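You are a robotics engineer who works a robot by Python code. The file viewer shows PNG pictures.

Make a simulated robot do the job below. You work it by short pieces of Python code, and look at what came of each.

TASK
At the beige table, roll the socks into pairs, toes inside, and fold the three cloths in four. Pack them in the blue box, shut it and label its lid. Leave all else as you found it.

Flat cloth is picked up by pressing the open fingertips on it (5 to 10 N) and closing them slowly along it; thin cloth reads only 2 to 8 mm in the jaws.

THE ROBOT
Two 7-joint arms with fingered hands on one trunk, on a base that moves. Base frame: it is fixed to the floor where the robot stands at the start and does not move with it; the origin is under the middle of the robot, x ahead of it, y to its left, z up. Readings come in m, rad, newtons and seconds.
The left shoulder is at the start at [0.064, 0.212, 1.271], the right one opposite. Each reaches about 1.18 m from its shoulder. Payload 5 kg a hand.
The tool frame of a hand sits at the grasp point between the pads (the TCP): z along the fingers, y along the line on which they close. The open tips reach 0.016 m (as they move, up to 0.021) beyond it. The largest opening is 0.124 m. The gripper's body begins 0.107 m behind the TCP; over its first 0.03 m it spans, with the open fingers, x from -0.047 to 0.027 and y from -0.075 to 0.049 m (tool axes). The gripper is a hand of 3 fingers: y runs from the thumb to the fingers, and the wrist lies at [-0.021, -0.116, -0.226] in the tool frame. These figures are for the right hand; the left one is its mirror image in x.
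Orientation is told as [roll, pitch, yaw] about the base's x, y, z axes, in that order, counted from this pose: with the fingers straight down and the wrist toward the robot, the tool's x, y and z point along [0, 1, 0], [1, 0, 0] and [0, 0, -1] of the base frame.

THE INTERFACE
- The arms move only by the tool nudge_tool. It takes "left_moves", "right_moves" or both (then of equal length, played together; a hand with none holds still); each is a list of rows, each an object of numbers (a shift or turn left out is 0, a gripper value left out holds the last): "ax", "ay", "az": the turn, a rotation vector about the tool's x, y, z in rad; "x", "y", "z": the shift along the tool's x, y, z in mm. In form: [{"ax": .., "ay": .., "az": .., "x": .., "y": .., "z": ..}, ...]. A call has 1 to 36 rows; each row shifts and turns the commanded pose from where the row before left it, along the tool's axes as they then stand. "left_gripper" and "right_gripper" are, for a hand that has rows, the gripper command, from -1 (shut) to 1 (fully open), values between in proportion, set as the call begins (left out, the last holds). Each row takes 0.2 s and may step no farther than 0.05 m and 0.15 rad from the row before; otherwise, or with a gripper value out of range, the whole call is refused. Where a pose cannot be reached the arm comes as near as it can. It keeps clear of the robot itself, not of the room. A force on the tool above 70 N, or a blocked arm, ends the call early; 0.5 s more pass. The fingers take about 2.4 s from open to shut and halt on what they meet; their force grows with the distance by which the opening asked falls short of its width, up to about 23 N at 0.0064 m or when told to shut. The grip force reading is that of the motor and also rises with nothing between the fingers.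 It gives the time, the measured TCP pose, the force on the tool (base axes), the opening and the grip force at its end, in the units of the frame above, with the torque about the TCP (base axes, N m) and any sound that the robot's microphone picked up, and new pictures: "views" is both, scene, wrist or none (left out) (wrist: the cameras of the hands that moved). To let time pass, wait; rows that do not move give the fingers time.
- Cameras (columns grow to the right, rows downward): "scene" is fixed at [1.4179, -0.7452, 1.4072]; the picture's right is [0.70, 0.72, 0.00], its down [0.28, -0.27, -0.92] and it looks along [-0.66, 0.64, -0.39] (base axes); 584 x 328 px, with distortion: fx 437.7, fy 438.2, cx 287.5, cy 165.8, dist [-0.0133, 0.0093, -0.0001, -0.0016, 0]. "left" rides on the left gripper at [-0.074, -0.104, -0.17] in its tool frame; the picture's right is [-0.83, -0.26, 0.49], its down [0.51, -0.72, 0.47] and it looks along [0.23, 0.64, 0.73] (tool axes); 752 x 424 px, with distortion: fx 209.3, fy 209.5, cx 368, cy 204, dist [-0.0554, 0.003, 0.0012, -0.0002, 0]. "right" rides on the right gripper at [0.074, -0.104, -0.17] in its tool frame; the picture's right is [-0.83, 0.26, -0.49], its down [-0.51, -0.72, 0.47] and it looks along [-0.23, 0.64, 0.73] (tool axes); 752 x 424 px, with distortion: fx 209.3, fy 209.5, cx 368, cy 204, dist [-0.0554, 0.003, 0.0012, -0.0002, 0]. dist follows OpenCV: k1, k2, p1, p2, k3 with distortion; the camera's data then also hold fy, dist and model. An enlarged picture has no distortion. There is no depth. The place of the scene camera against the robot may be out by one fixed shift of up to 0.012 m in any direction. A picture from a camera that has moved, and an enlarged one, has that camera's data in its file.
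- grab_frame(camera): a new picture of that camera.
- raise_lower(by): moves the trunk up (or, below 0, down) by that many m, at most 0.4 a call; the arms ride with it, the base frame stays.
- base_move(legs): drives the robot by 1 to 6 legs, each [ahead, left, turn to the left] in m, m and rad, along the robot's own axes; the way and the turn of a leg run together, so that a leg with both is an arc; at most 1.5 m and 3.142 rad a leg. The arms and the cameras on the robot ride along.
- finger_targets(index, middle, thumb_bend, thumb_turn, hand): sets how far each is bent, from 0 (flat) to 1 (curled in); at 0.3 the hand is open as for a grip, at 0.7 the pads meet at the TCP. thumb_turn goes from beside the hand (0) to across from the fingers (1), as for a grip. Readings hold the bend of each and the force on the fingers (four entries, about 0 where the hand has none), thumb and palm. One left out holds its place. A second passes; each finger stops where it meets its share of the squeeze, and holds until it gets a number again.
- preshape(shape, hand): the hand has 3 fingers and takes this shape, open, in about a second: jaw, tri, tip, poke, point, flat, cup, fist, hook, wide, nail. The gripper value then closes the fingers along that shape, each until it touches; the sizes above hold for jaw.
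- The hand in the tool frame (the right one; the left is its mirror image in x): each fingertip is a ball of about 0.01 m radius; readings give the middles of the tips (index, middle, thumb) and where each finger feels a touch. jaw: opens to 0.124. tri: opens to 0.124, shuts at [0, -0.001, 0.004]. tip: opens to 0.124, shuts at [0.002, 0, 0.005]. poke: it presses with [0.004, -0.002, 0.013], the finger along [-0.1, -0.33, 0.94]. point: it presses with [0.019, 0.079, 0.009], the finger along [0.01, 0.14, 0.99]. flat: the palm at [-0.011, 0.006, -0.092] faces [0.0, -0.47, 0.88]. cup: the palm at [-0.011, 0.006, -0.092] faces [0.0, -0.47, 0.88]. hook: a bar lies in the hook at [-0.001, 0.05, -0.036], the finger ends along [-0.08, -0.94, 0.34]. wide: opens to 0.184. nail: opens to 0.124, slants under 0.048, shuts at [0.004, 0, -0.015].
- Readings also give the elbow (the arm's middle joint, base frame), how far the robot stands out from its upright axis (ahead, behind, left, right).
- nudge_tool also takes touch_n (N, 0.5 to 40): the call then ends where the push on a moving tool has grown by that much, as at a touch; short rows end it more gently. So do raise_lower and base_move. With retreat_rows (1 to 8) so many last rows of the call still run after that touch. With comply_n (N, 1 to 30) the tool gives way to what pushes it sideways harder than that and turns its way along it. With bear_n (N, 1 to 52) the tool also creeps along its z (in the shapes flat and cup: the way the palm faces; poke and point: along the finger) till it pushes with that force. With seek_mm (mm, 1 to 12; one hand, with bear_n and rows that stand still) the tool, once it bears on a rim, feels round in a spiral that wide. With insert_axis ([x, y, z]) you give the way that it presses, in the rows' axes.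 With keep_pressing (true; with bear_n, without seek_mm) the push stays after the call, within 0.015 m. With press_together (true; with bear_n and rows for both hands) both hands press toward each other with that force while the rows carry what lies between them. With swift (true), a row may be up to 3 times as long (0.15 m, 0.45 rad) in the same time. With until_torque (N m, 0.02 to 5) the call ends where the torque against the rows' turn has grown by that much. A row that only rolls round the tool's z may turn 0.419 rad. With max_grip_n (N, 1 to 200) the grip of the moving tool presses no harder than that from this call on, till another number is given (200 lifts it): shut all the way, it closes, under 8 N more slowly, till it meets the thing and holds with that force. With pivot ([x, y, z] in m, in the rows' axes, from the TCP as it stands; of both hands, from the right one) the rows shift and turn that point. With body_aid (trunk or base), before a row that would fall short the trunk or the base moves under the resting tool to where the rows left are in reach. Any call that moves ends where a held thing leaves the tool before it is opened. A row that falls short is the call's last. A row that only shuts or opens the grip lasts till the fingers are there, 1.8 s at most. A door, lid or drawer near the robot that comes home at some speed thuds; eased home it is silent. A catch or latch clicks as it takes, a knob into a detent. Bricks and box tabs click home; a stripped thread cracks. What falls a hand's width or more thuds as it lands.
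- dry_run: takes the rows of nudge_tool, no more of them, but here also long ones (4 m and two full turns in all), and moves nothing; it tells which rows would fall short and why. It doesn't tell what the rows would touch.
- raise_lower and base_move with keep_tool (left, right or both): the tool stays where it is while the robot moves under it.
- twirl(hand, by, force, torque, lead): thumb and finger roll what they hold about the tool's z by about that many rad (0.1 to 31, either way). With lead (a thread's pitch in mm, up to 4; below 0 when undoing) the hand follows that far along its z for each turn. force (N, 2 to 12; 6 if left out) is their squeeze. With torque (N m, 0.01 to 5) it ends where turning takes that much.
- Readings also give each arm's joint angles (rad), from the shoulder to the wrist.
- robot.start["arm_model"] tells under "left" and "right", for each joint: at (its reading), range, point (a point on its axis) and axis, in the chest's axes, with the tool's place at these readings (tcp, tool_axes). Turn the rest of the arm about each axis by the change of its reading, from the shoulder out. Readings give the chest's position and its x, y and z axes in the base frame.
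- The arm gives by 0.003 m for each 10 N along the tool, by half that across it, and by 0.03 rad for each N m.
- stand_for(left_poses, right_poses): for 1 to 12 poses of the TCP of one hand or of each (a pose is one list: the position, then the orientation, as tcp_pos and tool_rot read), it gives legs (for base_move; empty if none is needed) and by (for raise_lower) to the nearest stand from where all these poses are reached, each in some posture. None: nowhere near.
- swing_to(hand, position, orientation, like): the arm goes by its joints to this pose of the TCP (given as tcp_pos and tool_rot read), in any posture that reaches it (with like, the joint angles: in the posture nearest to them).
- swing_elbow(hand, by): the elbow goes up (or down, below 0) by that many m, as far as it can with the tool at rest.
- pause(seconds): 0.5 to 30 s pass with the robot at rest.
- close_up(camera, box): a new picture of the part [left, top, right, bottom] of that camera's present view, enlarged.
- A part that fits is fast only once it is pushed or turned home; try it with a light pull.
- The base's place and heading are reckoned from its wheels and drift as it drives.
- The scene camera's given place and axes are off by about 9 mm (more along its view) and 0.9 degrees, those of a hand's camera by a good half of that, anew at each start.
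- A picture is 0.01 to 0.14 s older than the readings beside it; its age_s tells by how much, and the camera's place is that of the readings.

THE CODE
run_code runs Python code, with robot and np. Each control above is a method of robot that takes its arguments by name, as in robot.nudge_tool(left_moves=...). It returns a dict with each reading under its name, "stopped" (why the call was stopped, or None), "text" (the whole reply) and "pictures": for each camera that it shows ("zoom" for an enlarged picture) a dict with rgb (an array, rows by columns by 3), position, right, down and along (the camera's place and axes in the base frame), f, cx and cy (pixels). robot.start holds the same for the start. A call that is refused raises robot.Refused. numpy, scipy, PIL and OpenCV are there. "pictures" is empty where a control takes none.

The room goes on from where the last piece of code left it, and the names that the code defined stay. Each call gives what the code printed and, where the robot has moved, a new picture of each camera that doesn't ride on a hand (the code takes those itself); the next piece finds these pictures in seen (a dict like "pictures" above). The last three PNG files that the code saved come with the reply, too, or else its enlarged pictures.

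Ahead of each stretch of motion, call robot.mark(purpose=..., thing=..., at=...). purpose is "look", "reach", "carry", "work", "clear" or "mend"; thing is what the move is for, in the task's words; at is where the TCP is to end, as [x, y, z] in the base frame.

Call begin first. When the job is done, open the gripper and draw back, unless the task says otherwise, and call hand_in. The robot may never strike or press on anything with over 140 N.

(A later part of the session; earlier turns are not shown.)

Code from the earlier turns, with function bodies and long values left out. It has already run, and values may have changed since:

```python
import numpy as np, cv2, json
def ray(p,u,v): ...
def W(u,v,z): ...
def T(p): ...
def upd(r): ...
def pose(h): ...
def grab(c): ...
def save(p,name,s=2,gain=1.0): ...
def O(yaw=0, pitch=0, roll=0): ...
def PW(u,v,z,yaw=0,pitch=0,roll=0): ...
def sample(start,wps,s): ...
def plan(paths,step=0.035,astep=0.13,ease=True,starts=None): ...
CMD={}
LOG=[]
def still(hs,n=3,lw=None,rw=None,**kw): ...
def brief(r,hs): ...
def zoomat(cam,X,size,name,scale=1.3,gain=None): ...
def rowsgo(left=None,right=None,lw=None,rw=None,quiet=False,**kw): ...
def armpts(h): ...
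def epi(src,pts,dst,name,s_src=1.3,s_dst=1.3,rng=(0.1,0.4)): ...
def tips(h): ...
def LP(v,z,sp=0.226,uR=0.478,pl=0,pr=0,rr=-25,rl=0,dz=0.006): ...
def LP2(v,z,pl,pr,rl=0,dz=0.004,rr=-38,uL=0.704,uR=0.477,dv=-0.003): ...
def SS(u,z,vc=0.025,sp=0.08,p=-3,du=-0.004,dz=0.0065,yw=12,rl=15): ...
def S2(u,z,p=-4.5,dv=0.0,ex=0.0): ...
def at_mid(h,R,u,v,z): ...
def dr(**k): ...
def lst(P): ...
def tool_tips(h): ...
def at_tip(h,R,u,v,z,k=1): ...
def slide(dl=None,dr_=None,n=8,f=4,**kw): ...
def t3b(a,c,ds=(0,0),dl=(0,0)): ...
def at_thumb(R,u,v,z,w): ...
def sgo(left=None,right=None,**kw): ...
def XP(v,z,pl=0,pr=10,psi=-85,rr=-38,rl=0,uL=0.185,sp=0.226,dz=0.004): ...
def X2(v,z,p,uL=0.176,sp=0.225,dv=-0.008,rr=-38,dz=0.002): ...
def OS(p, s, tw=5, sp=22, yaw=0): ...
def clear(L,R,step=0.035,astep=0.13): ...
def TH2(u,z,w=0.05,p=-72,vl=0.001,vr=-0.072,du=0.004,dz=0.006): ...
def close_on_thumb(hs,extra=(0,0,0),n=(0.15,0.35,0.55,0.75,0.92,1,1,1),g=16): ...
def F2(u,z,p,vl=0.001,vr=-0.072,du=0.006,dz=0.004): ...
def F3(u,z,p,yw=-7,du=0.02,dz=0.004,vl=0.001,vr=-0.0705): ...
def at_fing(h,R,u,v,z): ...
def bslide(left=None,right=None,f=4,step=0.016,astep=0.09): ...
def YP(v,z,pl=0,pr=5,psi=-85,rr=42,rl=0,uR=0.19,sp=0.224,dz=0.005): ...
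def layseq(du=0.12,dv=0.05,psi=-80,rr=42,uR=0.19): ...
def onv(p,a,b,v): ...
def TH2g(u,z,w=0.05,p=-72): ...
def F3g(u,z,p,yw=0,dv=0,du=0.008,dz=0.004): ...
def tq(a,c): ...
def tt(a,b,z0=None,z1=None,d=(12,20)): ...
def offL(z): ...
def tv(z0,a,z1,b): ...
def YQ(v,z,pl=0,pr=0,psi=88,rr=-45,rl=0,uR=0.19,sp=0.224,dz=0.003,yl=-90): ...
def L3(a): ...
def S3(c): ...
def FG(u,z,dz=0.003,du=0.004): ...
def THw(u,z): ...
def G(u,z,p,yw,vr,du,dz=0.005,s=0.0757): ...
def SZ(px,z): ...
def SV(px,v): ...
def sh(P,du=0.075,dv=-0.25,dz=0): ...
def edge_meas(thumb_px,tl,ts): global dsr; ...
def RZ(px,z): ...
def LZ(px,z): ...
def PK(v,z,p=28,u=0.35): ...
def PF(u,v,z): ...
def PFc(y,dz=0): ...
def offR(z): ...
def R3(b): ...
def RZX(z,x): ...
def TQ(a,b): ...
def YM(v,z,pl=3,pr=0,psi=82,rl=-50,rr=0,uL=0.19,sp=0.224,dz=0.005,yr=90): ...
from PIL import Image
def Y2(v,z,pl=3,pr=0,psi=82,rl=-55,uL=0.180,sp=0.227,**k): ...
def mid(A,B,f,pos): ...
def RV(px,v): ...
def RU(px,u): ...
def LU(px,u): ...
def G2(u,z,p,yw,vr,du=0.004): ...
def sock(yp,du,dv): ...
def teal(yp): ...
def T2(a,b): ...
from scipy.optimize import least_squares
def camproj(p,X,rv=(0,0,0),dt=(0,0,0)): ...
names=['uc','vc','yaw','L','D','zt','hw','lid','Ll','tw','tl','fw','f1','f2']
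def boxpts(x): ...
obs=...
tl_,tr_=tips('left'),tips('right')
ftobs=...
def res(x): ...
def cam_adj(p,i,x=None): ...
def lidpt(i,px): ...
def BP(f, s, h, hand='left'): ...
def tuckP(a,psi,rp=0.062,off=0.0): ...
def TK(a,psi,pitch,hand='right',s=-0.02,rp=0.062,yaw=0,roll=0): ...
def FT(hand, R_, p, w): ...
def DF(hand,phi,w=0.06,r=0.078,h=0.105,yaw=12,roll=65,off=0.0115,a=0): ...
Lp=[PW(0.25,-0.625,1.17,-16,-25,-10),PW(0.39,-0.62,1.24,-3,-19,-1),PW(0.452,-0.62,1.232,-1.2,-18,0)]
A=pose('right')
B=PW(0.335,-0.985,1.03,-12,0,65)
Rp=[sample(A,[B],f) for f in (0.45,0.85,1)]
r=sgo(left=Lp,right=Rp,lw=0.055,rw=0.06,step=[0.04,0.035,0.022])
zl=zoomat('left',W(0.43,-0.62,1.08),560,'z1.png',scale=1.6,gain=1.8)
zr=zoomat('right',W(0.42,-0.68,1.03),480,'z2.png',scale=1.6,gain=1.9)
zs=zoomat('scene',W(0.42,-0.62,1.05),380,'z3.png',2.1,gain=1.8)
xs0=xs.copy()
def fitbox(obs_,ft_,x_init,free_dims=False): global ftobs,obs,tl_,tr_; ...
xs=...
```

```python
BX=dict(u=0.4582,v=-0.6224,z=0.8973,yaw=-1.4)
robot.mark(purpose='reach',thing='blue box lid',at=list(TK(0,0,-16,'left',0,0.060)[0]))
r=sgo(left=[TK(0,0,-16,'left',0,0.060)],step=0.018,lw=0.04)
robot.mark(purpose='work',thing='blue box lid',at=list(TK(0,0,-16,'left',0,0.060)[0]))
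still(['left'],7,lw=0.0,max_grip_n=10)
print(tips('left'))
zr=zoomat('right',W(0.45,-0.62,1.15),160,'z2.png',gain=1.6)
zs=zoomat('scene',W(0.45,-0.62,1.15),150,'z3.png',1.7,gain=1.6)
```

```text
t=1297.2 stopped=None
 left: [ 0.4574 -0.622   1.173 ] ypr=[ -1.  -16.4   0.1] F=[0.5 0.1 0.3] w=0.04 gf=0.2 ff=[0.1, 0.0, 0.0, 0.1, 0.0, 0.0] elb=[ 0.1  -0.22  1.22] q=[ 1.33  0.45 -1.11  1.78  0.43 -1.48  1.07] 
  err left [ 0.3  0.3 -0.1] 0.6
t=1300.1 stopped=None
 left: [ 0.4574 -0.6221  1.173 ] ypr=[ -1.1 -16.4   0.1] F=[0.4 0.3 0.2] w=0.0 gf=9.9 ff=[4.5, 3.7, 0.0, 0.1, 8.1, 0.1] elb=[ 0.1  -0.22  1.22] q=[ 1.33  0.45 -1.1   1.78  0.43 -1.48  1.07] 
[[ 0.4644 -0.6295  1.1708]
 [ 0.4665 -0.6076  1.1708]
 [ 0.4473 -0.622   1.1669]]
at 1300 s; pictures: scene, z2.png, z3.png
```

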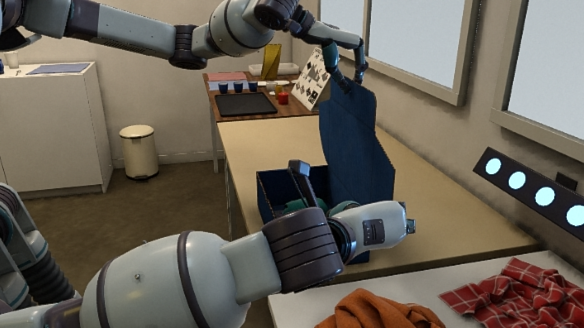

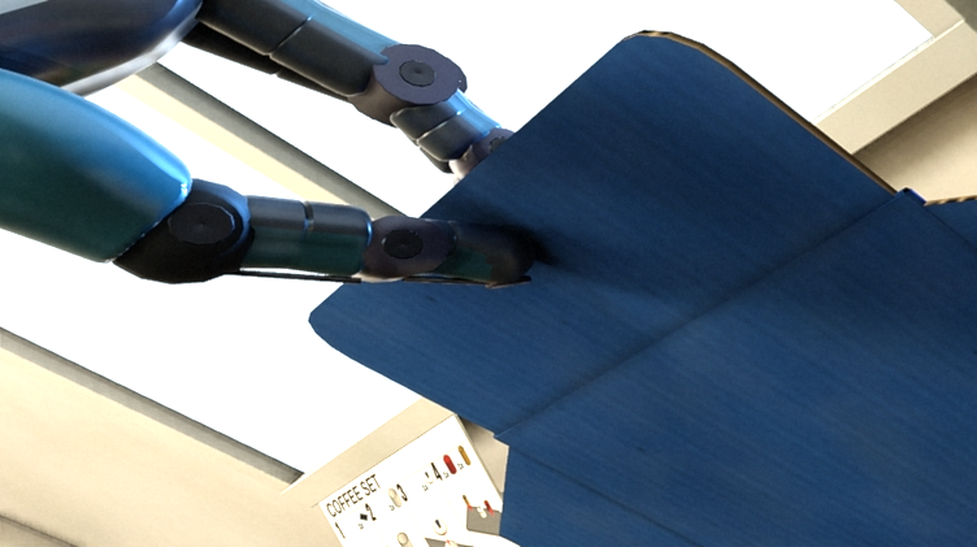

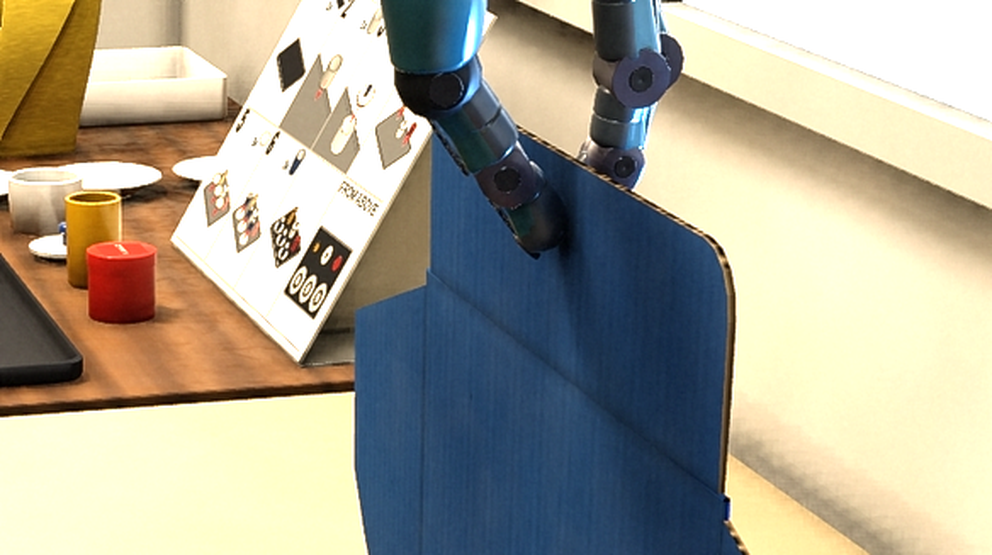

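```python
P=[TK(0,ps,pt,'left',0,0.060) for ps,pt in [(5,-21),(12,-28),(20,-34),(29,-41),(38,-47),(47,-53),(56,-58),(65,-63),(74,-67),(80,-69)]]
robot.mark(purpose='work',thing='blue box lid',at=list(P[-1][0]))
r=rowsgo(left=P,touch_n=8)
print(r.get('left_contact_torque'), tips('left'))
zr=zoomat('right',W(0.42,-0.62,1.08),300,'z2.png',gain=1.6)
zs=zoomat('scene',W(0.42,-0.62,1.07),260,'z3.png',1.7,gain=1.6)
```

```text
t=1302.3 stopped=stopped in row 5 (left hand): the force on the tool changed by as much as was asked; the commanded pose now lies on the row's line, as far along as the tool got
 left: [ 0.4262 -0.6213  1.1691] ypr=[ -1.6 -39.9  -0.2] F=[ 0.2 -0.2  1.2] w=0.0 gf=9.9 ff=[7.3, 5.0, 0.0, 0.0, 12.1, 0.0] elb=[ 0.06 -0.18  1.18] q=[ 1.21  0.54 -1.21  2.   -0.08 -1.38  1.28] 
None [[ 0.436  -0.629   1.1706]
 [ 0.4364 -0.6057  1.17  ]
 [ 0.4202 -0.6213  1.1596]]
at 1303 s; pictures: scene, z2.png, z3.png
```

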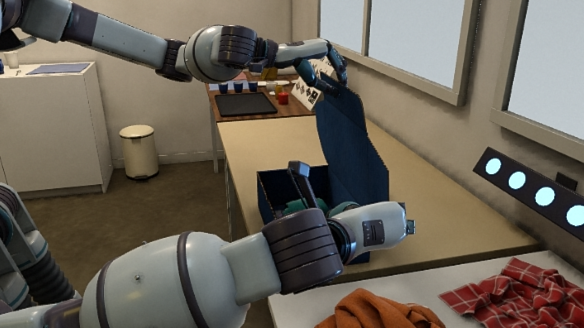

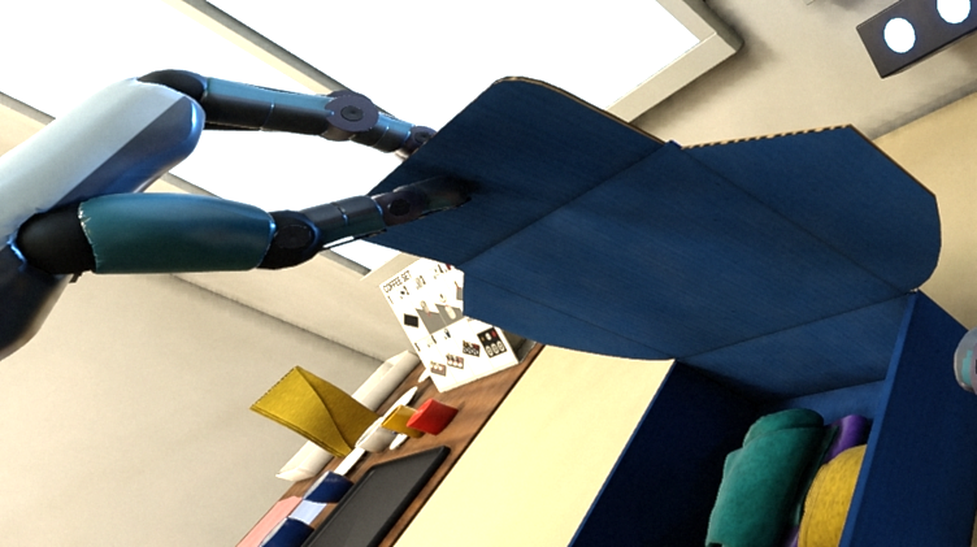

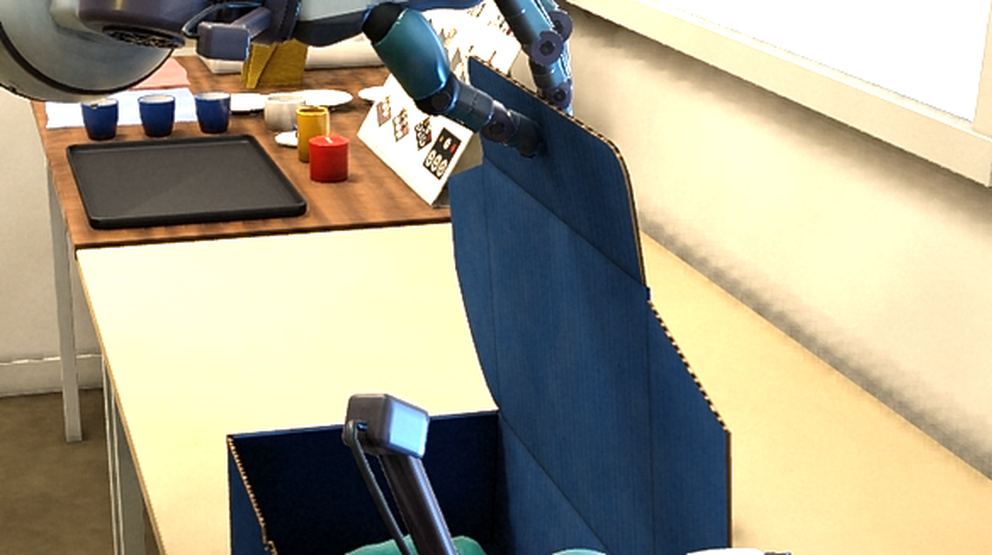

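```python
print(LOG[-1][:1500])
def planept(i,p,s,px,sv):   # pixel onto the plane s = sv of the box frame -> (f,h)
    q=cam_adj(p,i); o,d=ray(q,px[0]/s,px[1]/s); o,d=T(o),T(d); y=np.radians(BX['yaw'])
    eu=np.array([np.cos(y),np.sin(y),0]); ev=np.array([-np.sin(y),np.cos(y),0]); O_=np.array([BX['u'],BX['v'],BX['z']])
    X=o+d*((O_+sv*ev-o)@ev)/(d@ev); return np.array([-(X-O_)@eu,X[2]-O_[2]]).round(4)
for nm,i,p,s,pts in [('right',1,zr,1.3,[(915,290),(671,141),(540,82)]),('scene',2,zs,1.7,[(646,288),(624,165)])]:
    print(nm,[planept(i,p,s,q,-0.1534) for q in pts])
```

```text
t: 1302.3
left_tcp_pos: [0.7517, 0.0519, 1.1691]
left_tool_rot: [-0.003, -0.696, 1.011]
left_contact_force: [0.3, 0.1, 1.2]
left_ft_torque: [-0.16, 0.03, -0.1]
left_gripper_width: 0.0
left_gripper_force: 9.9
left_shape: jaw
left_bend: [0.7, 0.7, 0.69, 1.0]
left_finger forces: [7.3, 5.0, 0.0, 0.0, 12.1, 0.0]
left_fingertips: [[-0.0074, 0.0086, 0.0053], [0.0159, 0.0081, 0.0055], [-0.0001, -0.0107, 0.0034]]
left_touch: [[-0.0088, 0.0106, -0.014], [0.0163, 0.0025, 0.0013], [0.0003, -0.0037, 0.0069]]
left_joint angles: [1.208, 0.543, -1.213, 2.0, -0.08, -1.379, 1.276]
left_elbow: [0.186, -0.0379, 1.1759]
right_tcp_pos: [1.0202, -0.2122, 1.0283]
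right_tool_rot: [1.135, 0.0, 0.827]
right_contact_force: [0.6, -2.5, -4.3]
right_ft_torque: [0.82, 0.27, -0.06]
right_gripper_width: 0.0581
right_gripper_force: 0.1
right_shape: jaw
right_bend: [0.51, 0.51, 0.53, 1.0]
right_finger forces: [0.0, 0.1, 0.0, 0.1, 0.0, 0.0]
right_fingertips: [[0.0083, 0.0399, 0.005], [-0.0155, 0.0405, 0.005], [-0.0005, -0.0414, 0.0036]]
right_joint angles: [0.262, 0.604, 0.216, 1.684, 1.489, -1.026, 0.391]
right_elbow: [0.8219, -0.7682, 0.9899]
left joints allow a turn about the tool's z of: [4.887, -1.745]
trunk travel left (down, up): [-0.557, 0.007]
robot x, y, heading: [0.3547, -0.5926, 1.032]
stands out: [0.78, 0.26, 0.52, 0.65]
chest position: [0.3509, -0.6008, 1.3761]
chest axes: [[0.5083, 0.8485, -0.1473], [-0.8578, 0.514, 0.0], [0.0757, 0.1263, 0.9891]]
stopped in row 5 (left hand): the force on the too
right [array([-0.0115, -0.0113]), array([0.0164, 0.2095]), array([0.0353, 0.2759])]
scene [array([0.0195, 0.2079]), array([0.037 , 0.2798])]
at 1303 s; pictures: none, as the robot has not moved
```

```python
still(['left'],2,lw=0.0,max_grip_n=20)
P=[TK(a,ps,pt,'left',0.001,0.058) for a,ps,pt in [(3.8,12,-45),(3,18,-50),(2,25,-55),(1,33,-60),(0,43,-65)]]
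r=rowsgo(left=P,touch_n=14)
print(r.get('left_ft_torque'),r['left_touch'])
zr=zoomat('right',W(0.42,-0.62,1.08),300,'z2.png',gain=1.6)
zs=zoomat('scene',W(0.42,-0.62,1.07),260,'z3.png',1.7,gain=1.6)
```

```text
t=1303.8 stopped=None
 left: [ 0.4264 -0.621   1.1686] ypr=[ -1.6 -39.8  -0.2] F=[-0.   0.8 -0.3] w=0.0011 gf=19.9 ff=[13.2, 8.3, 0.0, 0.1, 21.9, 0.0] elb=[ 0.06 -0.18  1.18] q=[ 1.21  0.54 -1.21  2.   -0.08 -1.38  1.28] 
t=1305.3 stopped=None
 left: [ 0.4127 -0.621   1.1577] ypr=[ -1.4 -65.1  -0.1] F=[-1.6  0.2  7.4] w=0.0015 gf=20.3 ff=[14.7, 10.1, 0.0, 0.0, 21.8, 0.0] elb=[ 0.02 -0.17  1.12] q=[ 1.06  0.56 -1.32  1.98 -0.74 -1.29  1.53] 
[-0.22, 0.12, -0.13] [[-0.0109, 0.0111, -0.0134], [0.015, 0.0027, 0.0017], [-0.001, -0.0022, 0.0058]]
at 1305 s; pictures: scene, z2.png, z3.png
```

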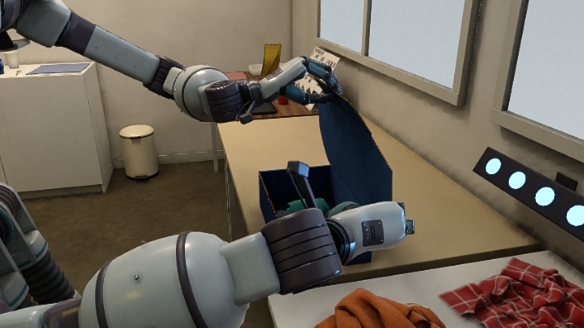

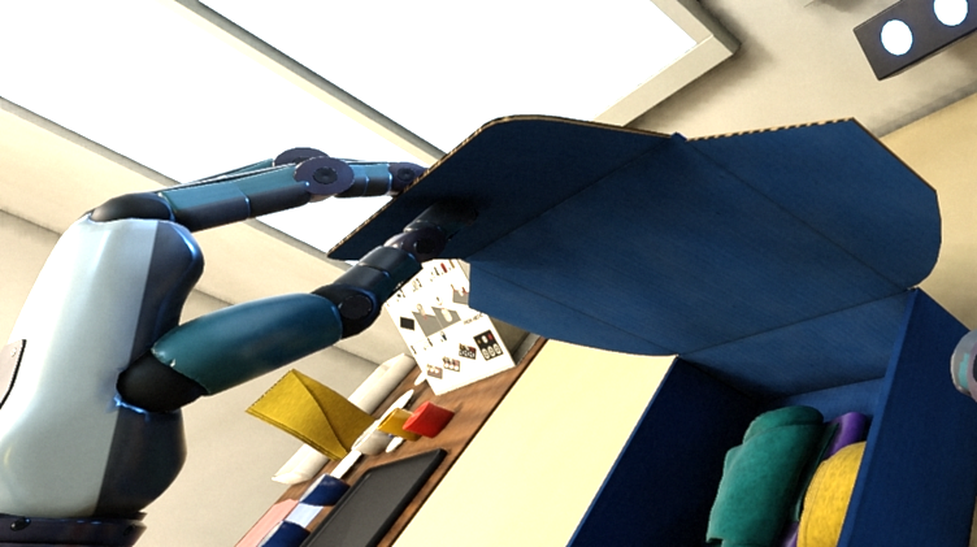

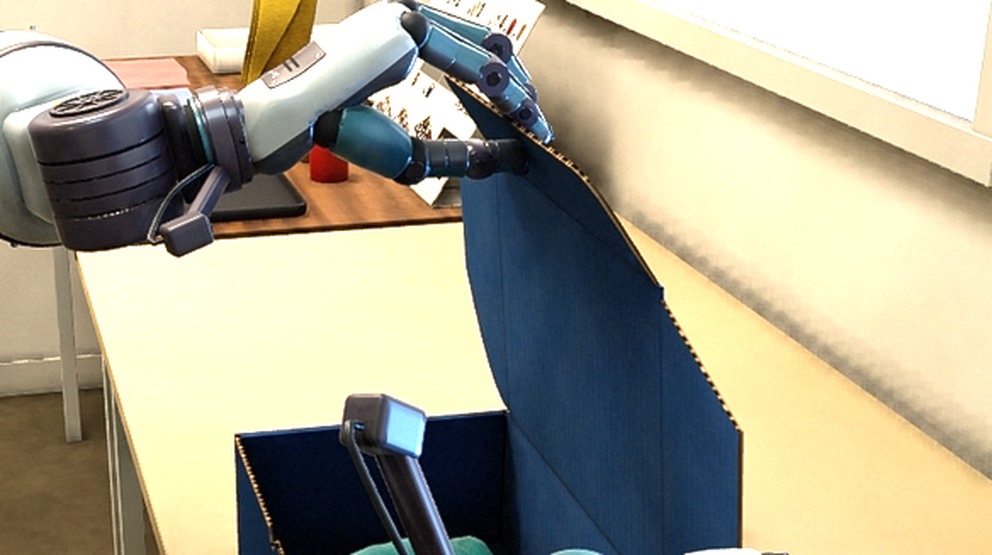

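```python
def bmodel(y):
    uc,vc,yw,a,ps,pl,pr=y; yw,a,ps,pl,pr=np.radians([yw,a,ps,pl,pr])
    eu=np.array([np.cos(yw),np.sin(yw),0]); ev=np.array([-np.sin(yw),np.cos(yw),0]); ez=np.array([0,0,1.]); o=np.array([uc,vc,0.8973])
    el=-eu*np.sin(a)+ez*np.cos(a); en=-eu*np.cos(a)-ez*np.sin(a); P={}
    for s,n,ph in ((1,'l',pl),(-1,'r',pr)):
        P['ft'+n]=o-0.2161*eu+s*0.1705*ev; P['fb'+n]=P['ft'+n].copy(); P['fb'+n][2]=0.7845
        P['bt'+n]=o+s*0.1705*ev; P['bb'+n]=P['bt'+n].copy(); P['bb'+n][2]=0.7845
        P['h'+n]=o+s*0.163*ev; P['c'+n]=o+s*0.1534*ev+0.2126*el
        et=el*np.cos(ps)+en*np.sin(ps); P['t'+n]=P['c'+n]+0.0789*et; P['u'+n]=P['c'+n]+0.0789*et-s*0.016*ev; P['w'+n]=P['c'+n]+0.063*et
        ef=s*ev*np.cos(ph)+en*np.sin(ph); P['a'+n]=o+s*0.159*ev+0.1045*ef+0.167*el; P['b'+n]=o+s*0.159*ev+0.1045*ef+0.095*el
        P['d'+n]=o+s*0.159*ev+0.205*el; P['e'+n]=o+s*0.159*ev+0.068*ef+0.039*el
    return {k:W(*v) for k,v in P.items()}
EDG=[('ftl','ftr'),('ftl','fbl'),('ftr','fbr'),('ftl','btl'),('ftr','btr'),('hl','hr'),('cl','cr'),('ul','ur'),('cl','wl'),('cr','wr'),('wl','ul'),('wr','ur'),('hl','dl'),('hr','dr'),('dl','al'),('al','bl'),('bl','el'),('el','hl'),('dr','ar'),('ar','br'),('br','er'),('er','hr'),('fbl','fbr'),('fbr','bbr'),('btr','bbr')]
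YB=np.array([0.4576,-0.6224,-1.4,0,0,0,0.])
CI={'left':0,'right':1,'scene':2}
def fitang(ob,sig=(0.01,0.01,3,30,60,60,60),y0=None):
    global YB
    y0=YB.copy() if y0 is None else np.array(y0,float)
    def r(y):
        P=bmodel(y); out=[]
        for c,p,s,o in ob:
            q=cam_adj(p,CI[c])
            for k,px in o.items(): out+=list((camproj(q,P[k])[0]*s-px)/2)
        return np.r_[out,(y-y0)/np.array(sig)]
    s=least_squares(r,y0); YB=s.x; print('u,v,yaw,lid,tuck,left,right',YB.round(4),'rms',np.sqrt((s.fun**2).mean()).round(2))
    BX.update(u=YB[0],v=YB[1],yaw=YB[2])
import cv2
def overlay(c,p,s,name,y=None,gain=1.7):
    P=bmodel(YB if y is None else y); q=cam_adj(p,CI[c]); im=cv2.resize(np.clip(p['rgb']*gain,0,255).astype(np.uint8),None,fx=s,fy=s,interpolation=cv2.INTER_CUBIC)
    for a,b in EDG:
        A,B=(camproj(q,[P[a],P[b]])*s); cv2.line(im,tuple(np.round(A*8).astype(int)),tuple(np.round(B*8).astype(int)),(255,60,60),1,cv2.LINE_AA,3)
    Image.fromarray(im).save(name)
fitang([('right',zr,1.3,{'hl':(676,356),'hr':(914,289),'cr':(676,133),'ar':(854,118),'br':(937,191),'al':(471,304),'cl':(462,259),'ur':(496,118),'ul':(330,256)}),
        ('scene',zs,1.7,{'ftl':(236,437),'hl':(507,411),'cr':(660,287),'ar':(742,433),'ur':(577,166),'ul':(447,77)})],y0=[0.46,-0.6224,-1.4,2,38,0,0])
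overlay('right',zr,1.3,'z2.png'); overlay('scene',zs,1.7,'z3.png')
```

```text
u,v,yaw,lid,tuck,left,right [ 0.4629 -0.6258 -1.3294  4.4892 31.0946 -1.1586  1.4231] rms 1.09
at 1305 s; pictures: z2.png, z3.png
```

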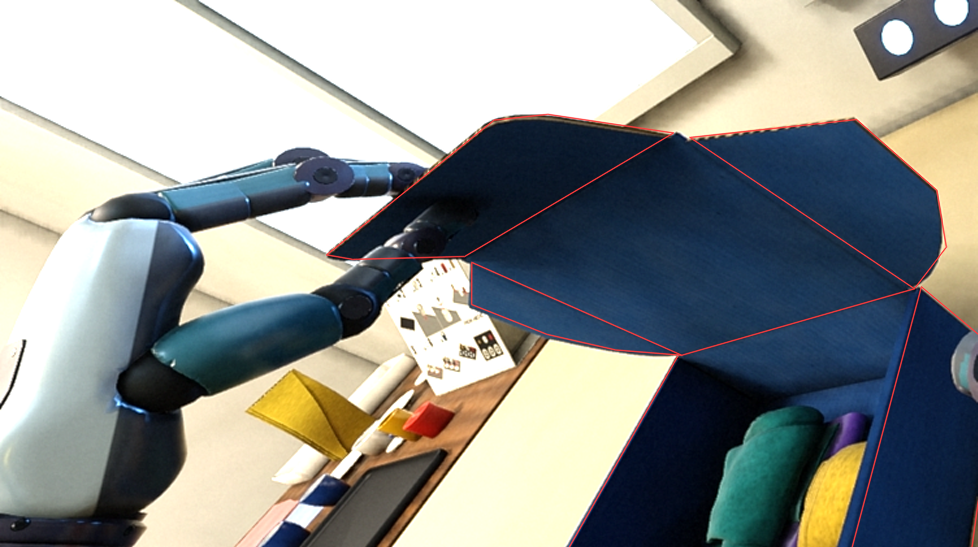

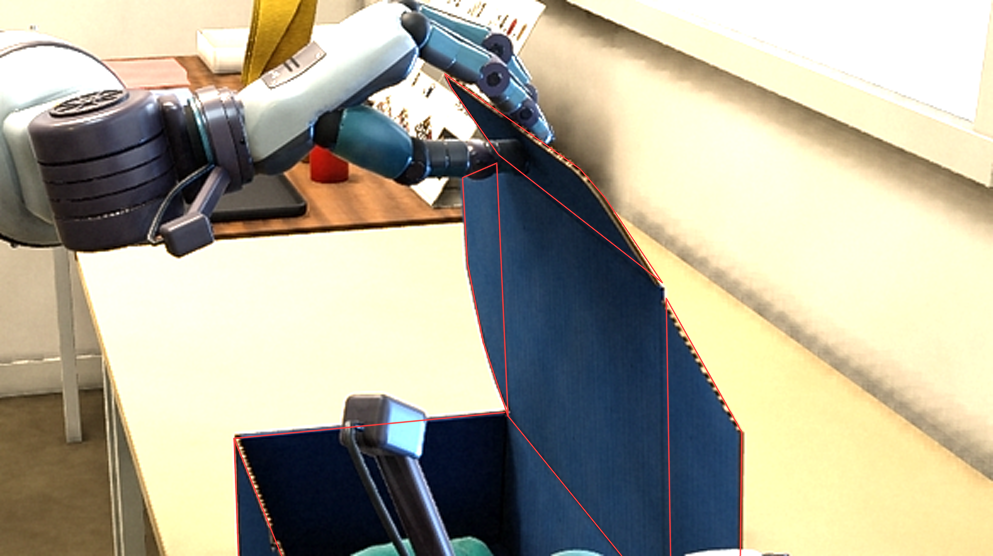

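```python
seq=[(4.3,38,-68),(4,47,-70),(4,57,-73),(3.7,67,-76),(3.3,77,-79),(3,87,-82)]
P=[TK(a,ps,pt,'left',0.0045,0.057) for a,ps,pt in seq]
print(T(pose('left')[0]).round(4),T(P[0][0]).round(4))
r=rowsgo(left=P,touch_n=10)
print(r.get('left_ft_torque'),r['left_touch'])
zr=zoomat('right',W(0.42,-0.62,1.05),300,'z2.png',gain=1.6)
zs=zoomat('scene',W(0.42,-0.62,1.05),260,'z3.png',1.7,gain=1.6)
overlay('right',zr,1.3,'z2.png',y=np.r_[YB[:3],3,87,0,0]); overlay('scene',zs,1.7,'z3.png',y=np.r_[YB[:3],3,87,0,0])
```

```text
[ 0.4127 -0.621   1.1577] [ 0.4051 -0.62    1.1524]
t=1308.1 stopped=None
 left: [ 0.3914 -0.6205  1.1093] ypr=[  0.6 -82.6  -1.8] F=[-1.2 -0.5  6.7] w=0.0 gf=19.6 ff=[13.0, 9.6, 0.0, 0.1, 15.8, 0.0] elb=[ 0.   -0.18  1.09] q=[ 0.97  0.54 -1.44  1.82 -1.23 -1.35  1.81] 
[0.14, 0.0, -0.13] [[-0.0082, 0.0009, 0.005], [0.0146, 0.0009, 0.0059], [0.0008, -0.0028, 0.0024]]
at 1308 s; pictures: scene, z2.png, z3.png
```

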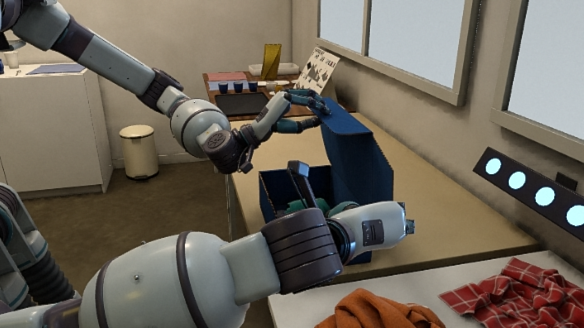

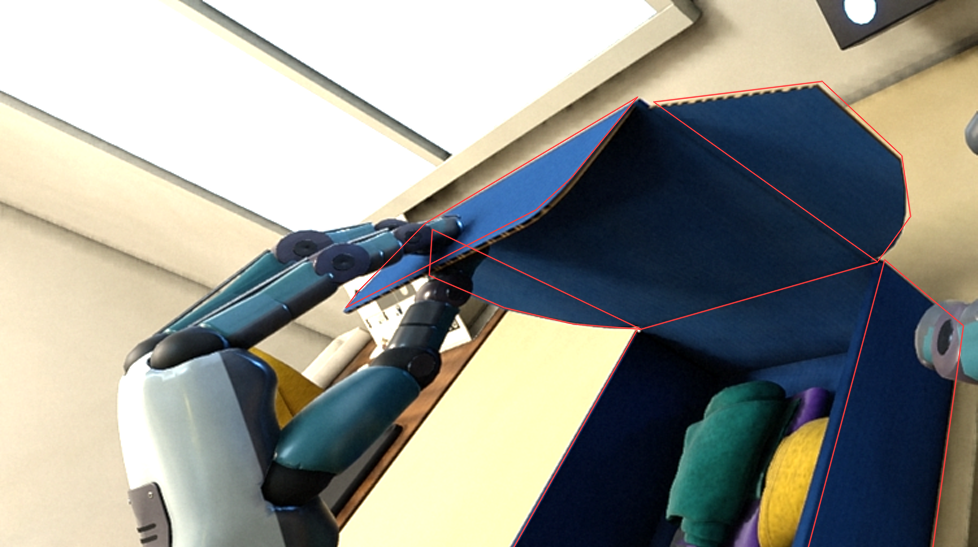

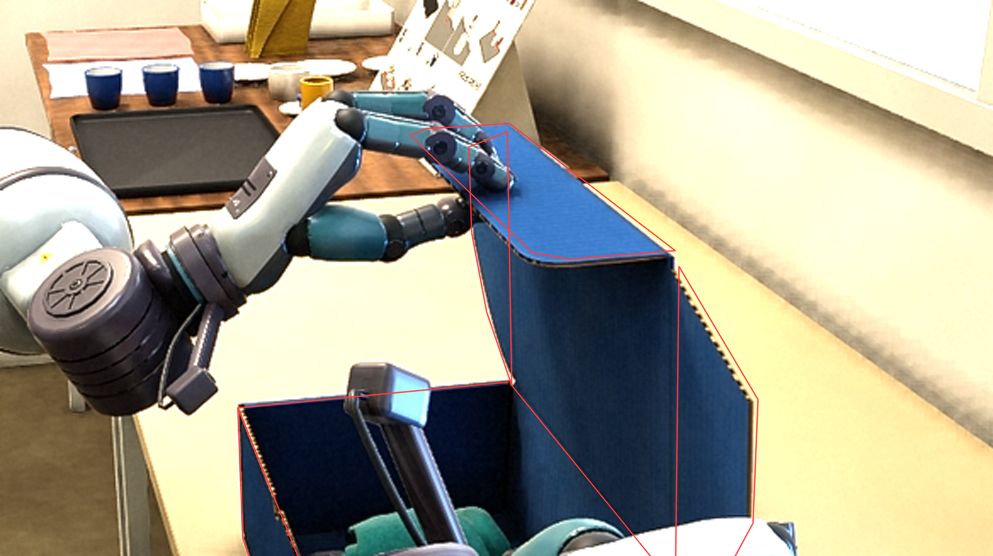

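```python
P=[TK(a,ps,pt,'left',0.0045,0.058) for a,ps,pt in [(3,95,-85),(2.5,103,-88),(2.5,106,-89)]]
r=rowsgo(left=P+[P[-1]]*2)
print(r.get('left_ft_torque'),r['left_touch'])
zs=zoomat('scene',W(0.42,-0.62,1.05),260,None); overlay('scene',zs,1.7,'z3.png',y=np.r_[YB[:3],3,106,0,0])
robot.mark(purpose='clear',thing='blue box lid',at=list(W(0.34,-0.6,1.11)))
P=[TK(a,ps,pt,'left',0.0045,0.060) for a,ps,pt in [(2.5,101,-87),(2,95,-85),(2,90,-83),(2,87,-82)]]
r=rowsgo(left=P+[P[-1]]*1,lw=0.045)
zr=zoomat('right',W(0.42,-0.62,1.05),300,'z2.png',gain=1.6)
zs=zoomat('scene',W(0.42,-0.62,1.05),260,'z1.png',1.7,gain=1.6)
```

```text
t=1309.3 stopped=None
 left: [ 0.3939 -0.6198  1.0921] ypr=[-26.5 -89.4  24.9] F=[-1.2 -1.4  9.1] w=0.0 gf=20.0 ff=[15.7, 11.3, 0.0, 0.0, 17.7, 0.1] elb=[-0.   -0.19  1.08] q=[ 0.96  0.51 -1.46  1.71 -1.4  -1.39  1.93] 
[0.34, -0.08, -0.14] [[-0.0092, 0.0013, 0.0072], [0.0165, 0.0007, 0.0077], [-0.0015, -0.0054, -0.0022]]
t=1310.7 stopped=None
 left: [ 0.3945 -0.619   1.1066] ypr=[ -0.1 -81.   -1.2] F=[ 0.9 -0.   0.5] w=0.0433 gf=0.1 ff=[0.2, 0.6, 0.1, 0.0, 0.0, 0.0] elb=[ 0.   -0.18  1.09] q=[ 0.97  0.54 -1.43  1.83 -1.21 -1.34  1.8 ]
at 1311 s; pictures: scene, z3.png, z2.png, z1.png
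```

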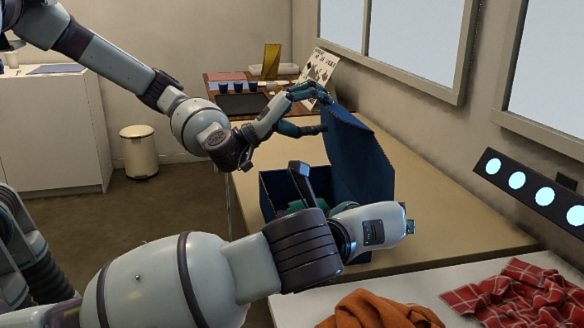

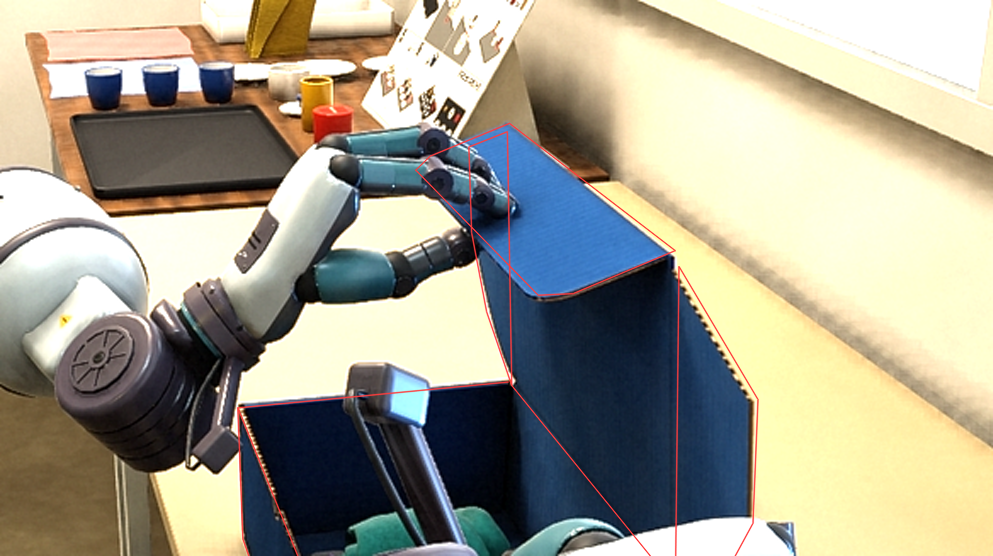

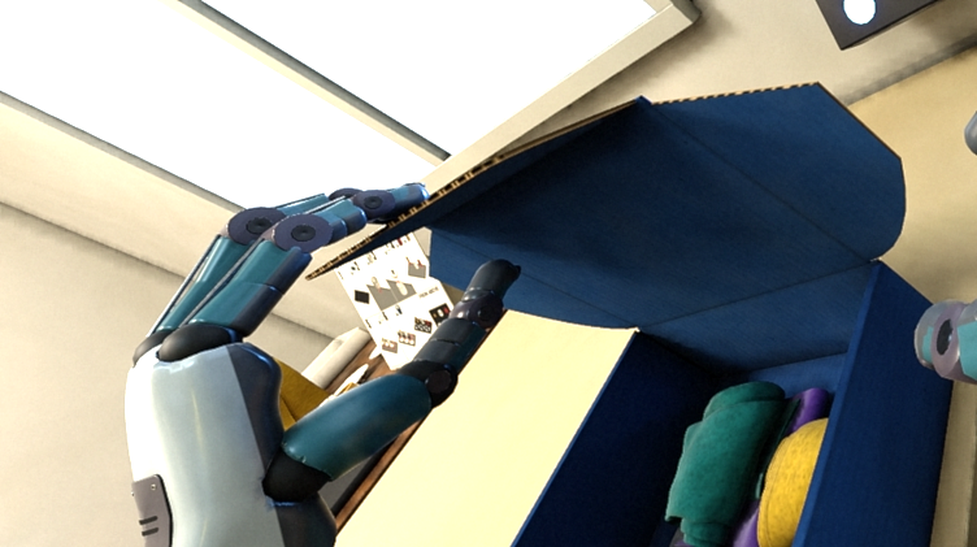

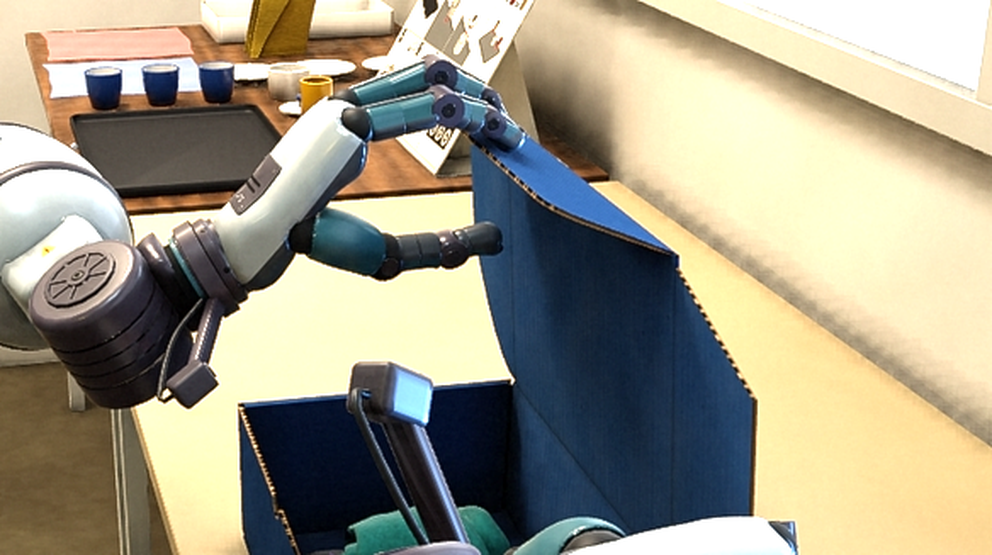

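```python
fitang([('right',zr,1.3,{'hl':(638,329),'hr':(876,261),'cr':(641,98),'ar':(817,83),'br':(900,157),'al':(430,277),'ul':(307,277),'ur':(497,160)}),
        ('scene',zs,1.7,{'ftl':(240,405),'hl':(511,380),'cr':(674,254),'ar':(754,400),'ur':(548,208)})],y0=np.r_[YB[:3],3,65,0,0])
overlay('right',zr,1.3,'z2.png'); overlay('scene',zs,1.7,'z3.png'); print(tips('left'))
```

```text
u,v,yaw,lid,tuck,left,right [ 0.4647 -0.625  -1.0205  2.7581 66.439   0.3065  2.7573] rms 1.31
[[ 0.4027 -0.6266  1.1407]
 [ 0.4043 -0.6048  1.1408]
 [ 0.3941 -0.6189  1.0766]]
at 1311 s; pictures: z2.png, z3.png
```

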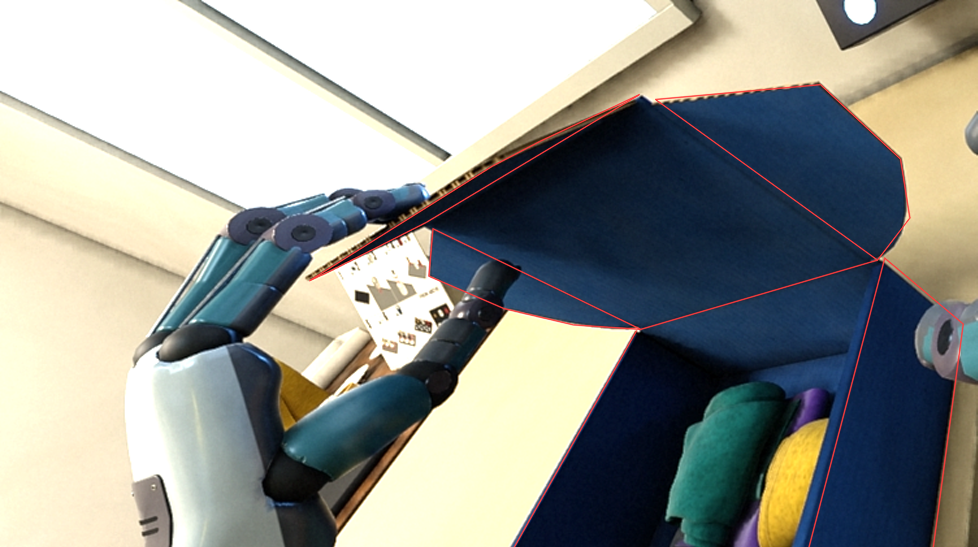

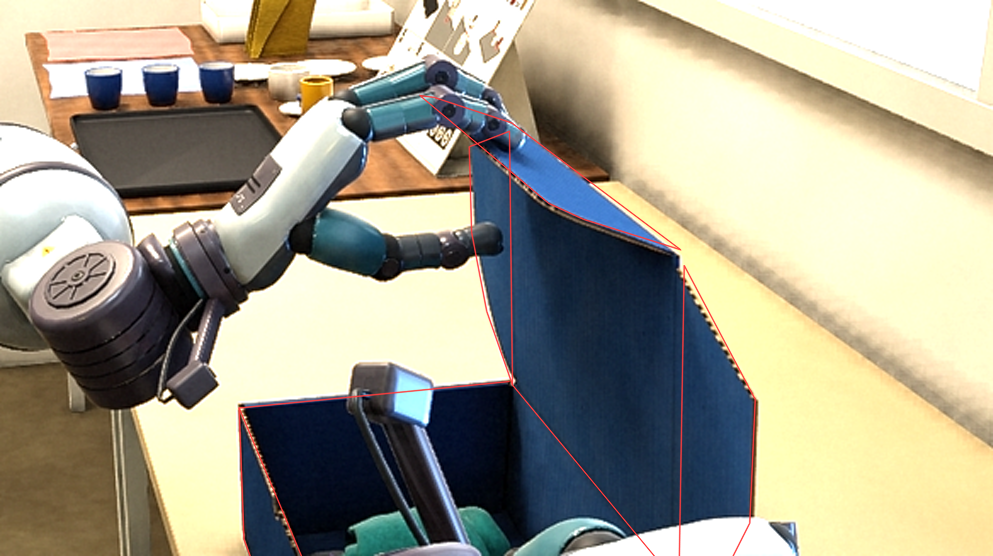

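```python
def BP(f,s,h,hand='left'):
    y=np.radians(BX['yaw']); p=np.array([BX['u']-f*np.cos(y)-s*np.sin(y),BX['v']-f*np.sin(y)+s*np.cos(y),BX['z']+h])
    return p-np.array([0.002,-0.006,0.008]) if hand=='right' else p
BX.update(u=0.464,v=-0.625,yaw=-1.15)
def dustpt(hand,phi,a,r,h,off=0.0):
    sg=1 if hand=='left' else -1; p=np.radians(phi); s=0.159+r*np.cos(p)+off*np.sin(p); f=r*np.sin(p)-off*np.cos(p); a=np.radians(a)
    return BP(f*np.cos(a)+h*np.sin(a),sg*s,h*np.cos(a)-f*np.sin(a),hand)
def OD(hand,beta,roll=72,pitch=0): sg=1 if hand=='left' else -1; return O(BX['yaw']+sg*beta,pitch,-sg*roll)
def DP(hand,phi,beta,a=2,r=0.085,h=0.146): R_=OD(hand,beta); return (W(*dustpt(hand,phi,a,r,h))-R_@np.array([0,0,0.004]),R_)
def DPush(hand,phi,beta,a,w,r=0.083,h=0.148,roll=72): return FT(hand,OD(hand,beta,roll),dustpt(hand,phi,a,r,h,0.0115),w)
A=pose('left'); B=DP('left',0,18,r=0.15)
Lp=[PW(0.35,-0.612,1.108,0,-80,0),mid(A,B,0.3,(0.30,-0.46,1.09)),mid(A,B,0.75,(0.35,-0.305,1.06)),mid(A,B,0.97,(0.435,-0.29,1.048)),B]
A=pose('right'); B=DP('right',0,18,r=0.15); Rp=[sample(A,[B],f) for f in (0.05,0.3,0.65,0.9,1)]
fold=[(0,18),(15,35),(30,45),(50,55),(70,62),(88,68)]
Lf=[DP('left',*x) for x in fold]+[DPush('left',95,15,2,0.05),DPush('left',95,10,50,0.05)]; Rf=[DP('right',*x) for x in fold]+[DPush('right',95,15,2,0.05),DPush('right',95,10,50,0.05)]
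print(dr(left=Lp,right=Rp)); print(dr(left=Lp+Lf,right=Rp+Rf))
pl,_=plan({'left':Lp,'right':Rp}); print([T(p+R_@np.array([0,0.036,0.004])).round(3).tolist() for p,R_ in pl['left']])
```

```text
17 rows: every row is in reach
37 rows: every row is in reach
[[0.387, -0.616, 1.142], [0.359, -0.606, 1.142], [0.35, -0.572, 1.137], [0.342, -0.538, 1.132], [0.333, -0.504, 1.127], [0.325, -0.47, 1.122], [0.325, -0.439, 1.115], [0.336, -0.412, 1.108], [0.347, -0.385, 1.1], [0.358, -0.359, 1.092], [0.368, -0.333, 1.083], [0.378, -0.307, 1.075], [0.398, -0.292, 1.067], [0.428, -0.288, 1.059], [0.458, -0.284, 1.051], [0.486, -0.295, 1.045], [0.5, -0.306, 1.043]]
at 1311 s; pictures: scene
```

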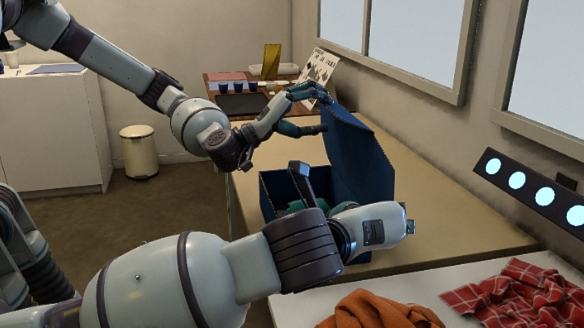

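```python
Lp[0]=PW(0.355,-0.612,1.126,0,-80,0); Lp[1]=(W(0.30,-0.46,1.10),Lp[1][1])
robot.mark(purpose='reach',thing='blue box side flaps',at=list(DP('left',0,18)[0]))
r=sgo(left=Lp,right=Rp,lw=0.05,rw=0.05,step=[0.02,0.038,0.038,0.035,0.025])
print(tips('left'),tips('right'))
zl=zoomat('left',W(0.42,-0.50,1.0),520,None); zr=zoomat('right',W(0.42,-0.74,1.0),520,None); zs=zoomat('scene',W(0.42,-0.62,1.03),300,None)
YB[4]=63; YB[3]=1.5
overlay('left',zl,1.6,'z1.png'); overlay('right',zr,1.6,'z2.png'); overlay('scene',zs,1.7,'z3.png')
```

```text
t=1315.4 stopped=None
 left: [ 0.4617 -0.311   1.0444] ypr=[ 17.1  -0.1 -72. ] F=[ 0.7 -3.2 -0.7] w=0.05 gf=0.1 ff=[0.0, 0.1, 0.0, 0.0, 0.0, 0.0] elb=[-0.12  0.01  1.21] q=[ 0.99  1.08 -1.15  1.52 -0.32  0.17  2.91]
 right: [ 0.4494 -0.9312  1.0362] ypr=[-19.1   0.1  71.9] F=[-1.8 -2.6 -4.4] w=0.0496 gf=0.0 ff=[0.0, 0.1, 0.0, 0.1, 0.1, 0.0] elb=[-0.16 -1.04  0.98] q=[ 0.46  0.47  0.09  1.53  1.35 -0.88  0.49] 
  err left [-2.3  1.3 -0. ] 0.3
  err right [-0.1  0.3 -0.2] 0.2
[[ 0.4975 -0.3082  1.0514]
 [ 0.4956 -0.3005  1.0276]
 [ 0.4287 -0.3254  1.0436]] [[ 0.4852 -0.9357  1.0428]
 [ 0.4824 -0.9423  1.0199]
 [ 0.4163 -0.9153  1.0346]]
at 1315 s; pictures: scene, z1.png, z2.png, z3.png
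```

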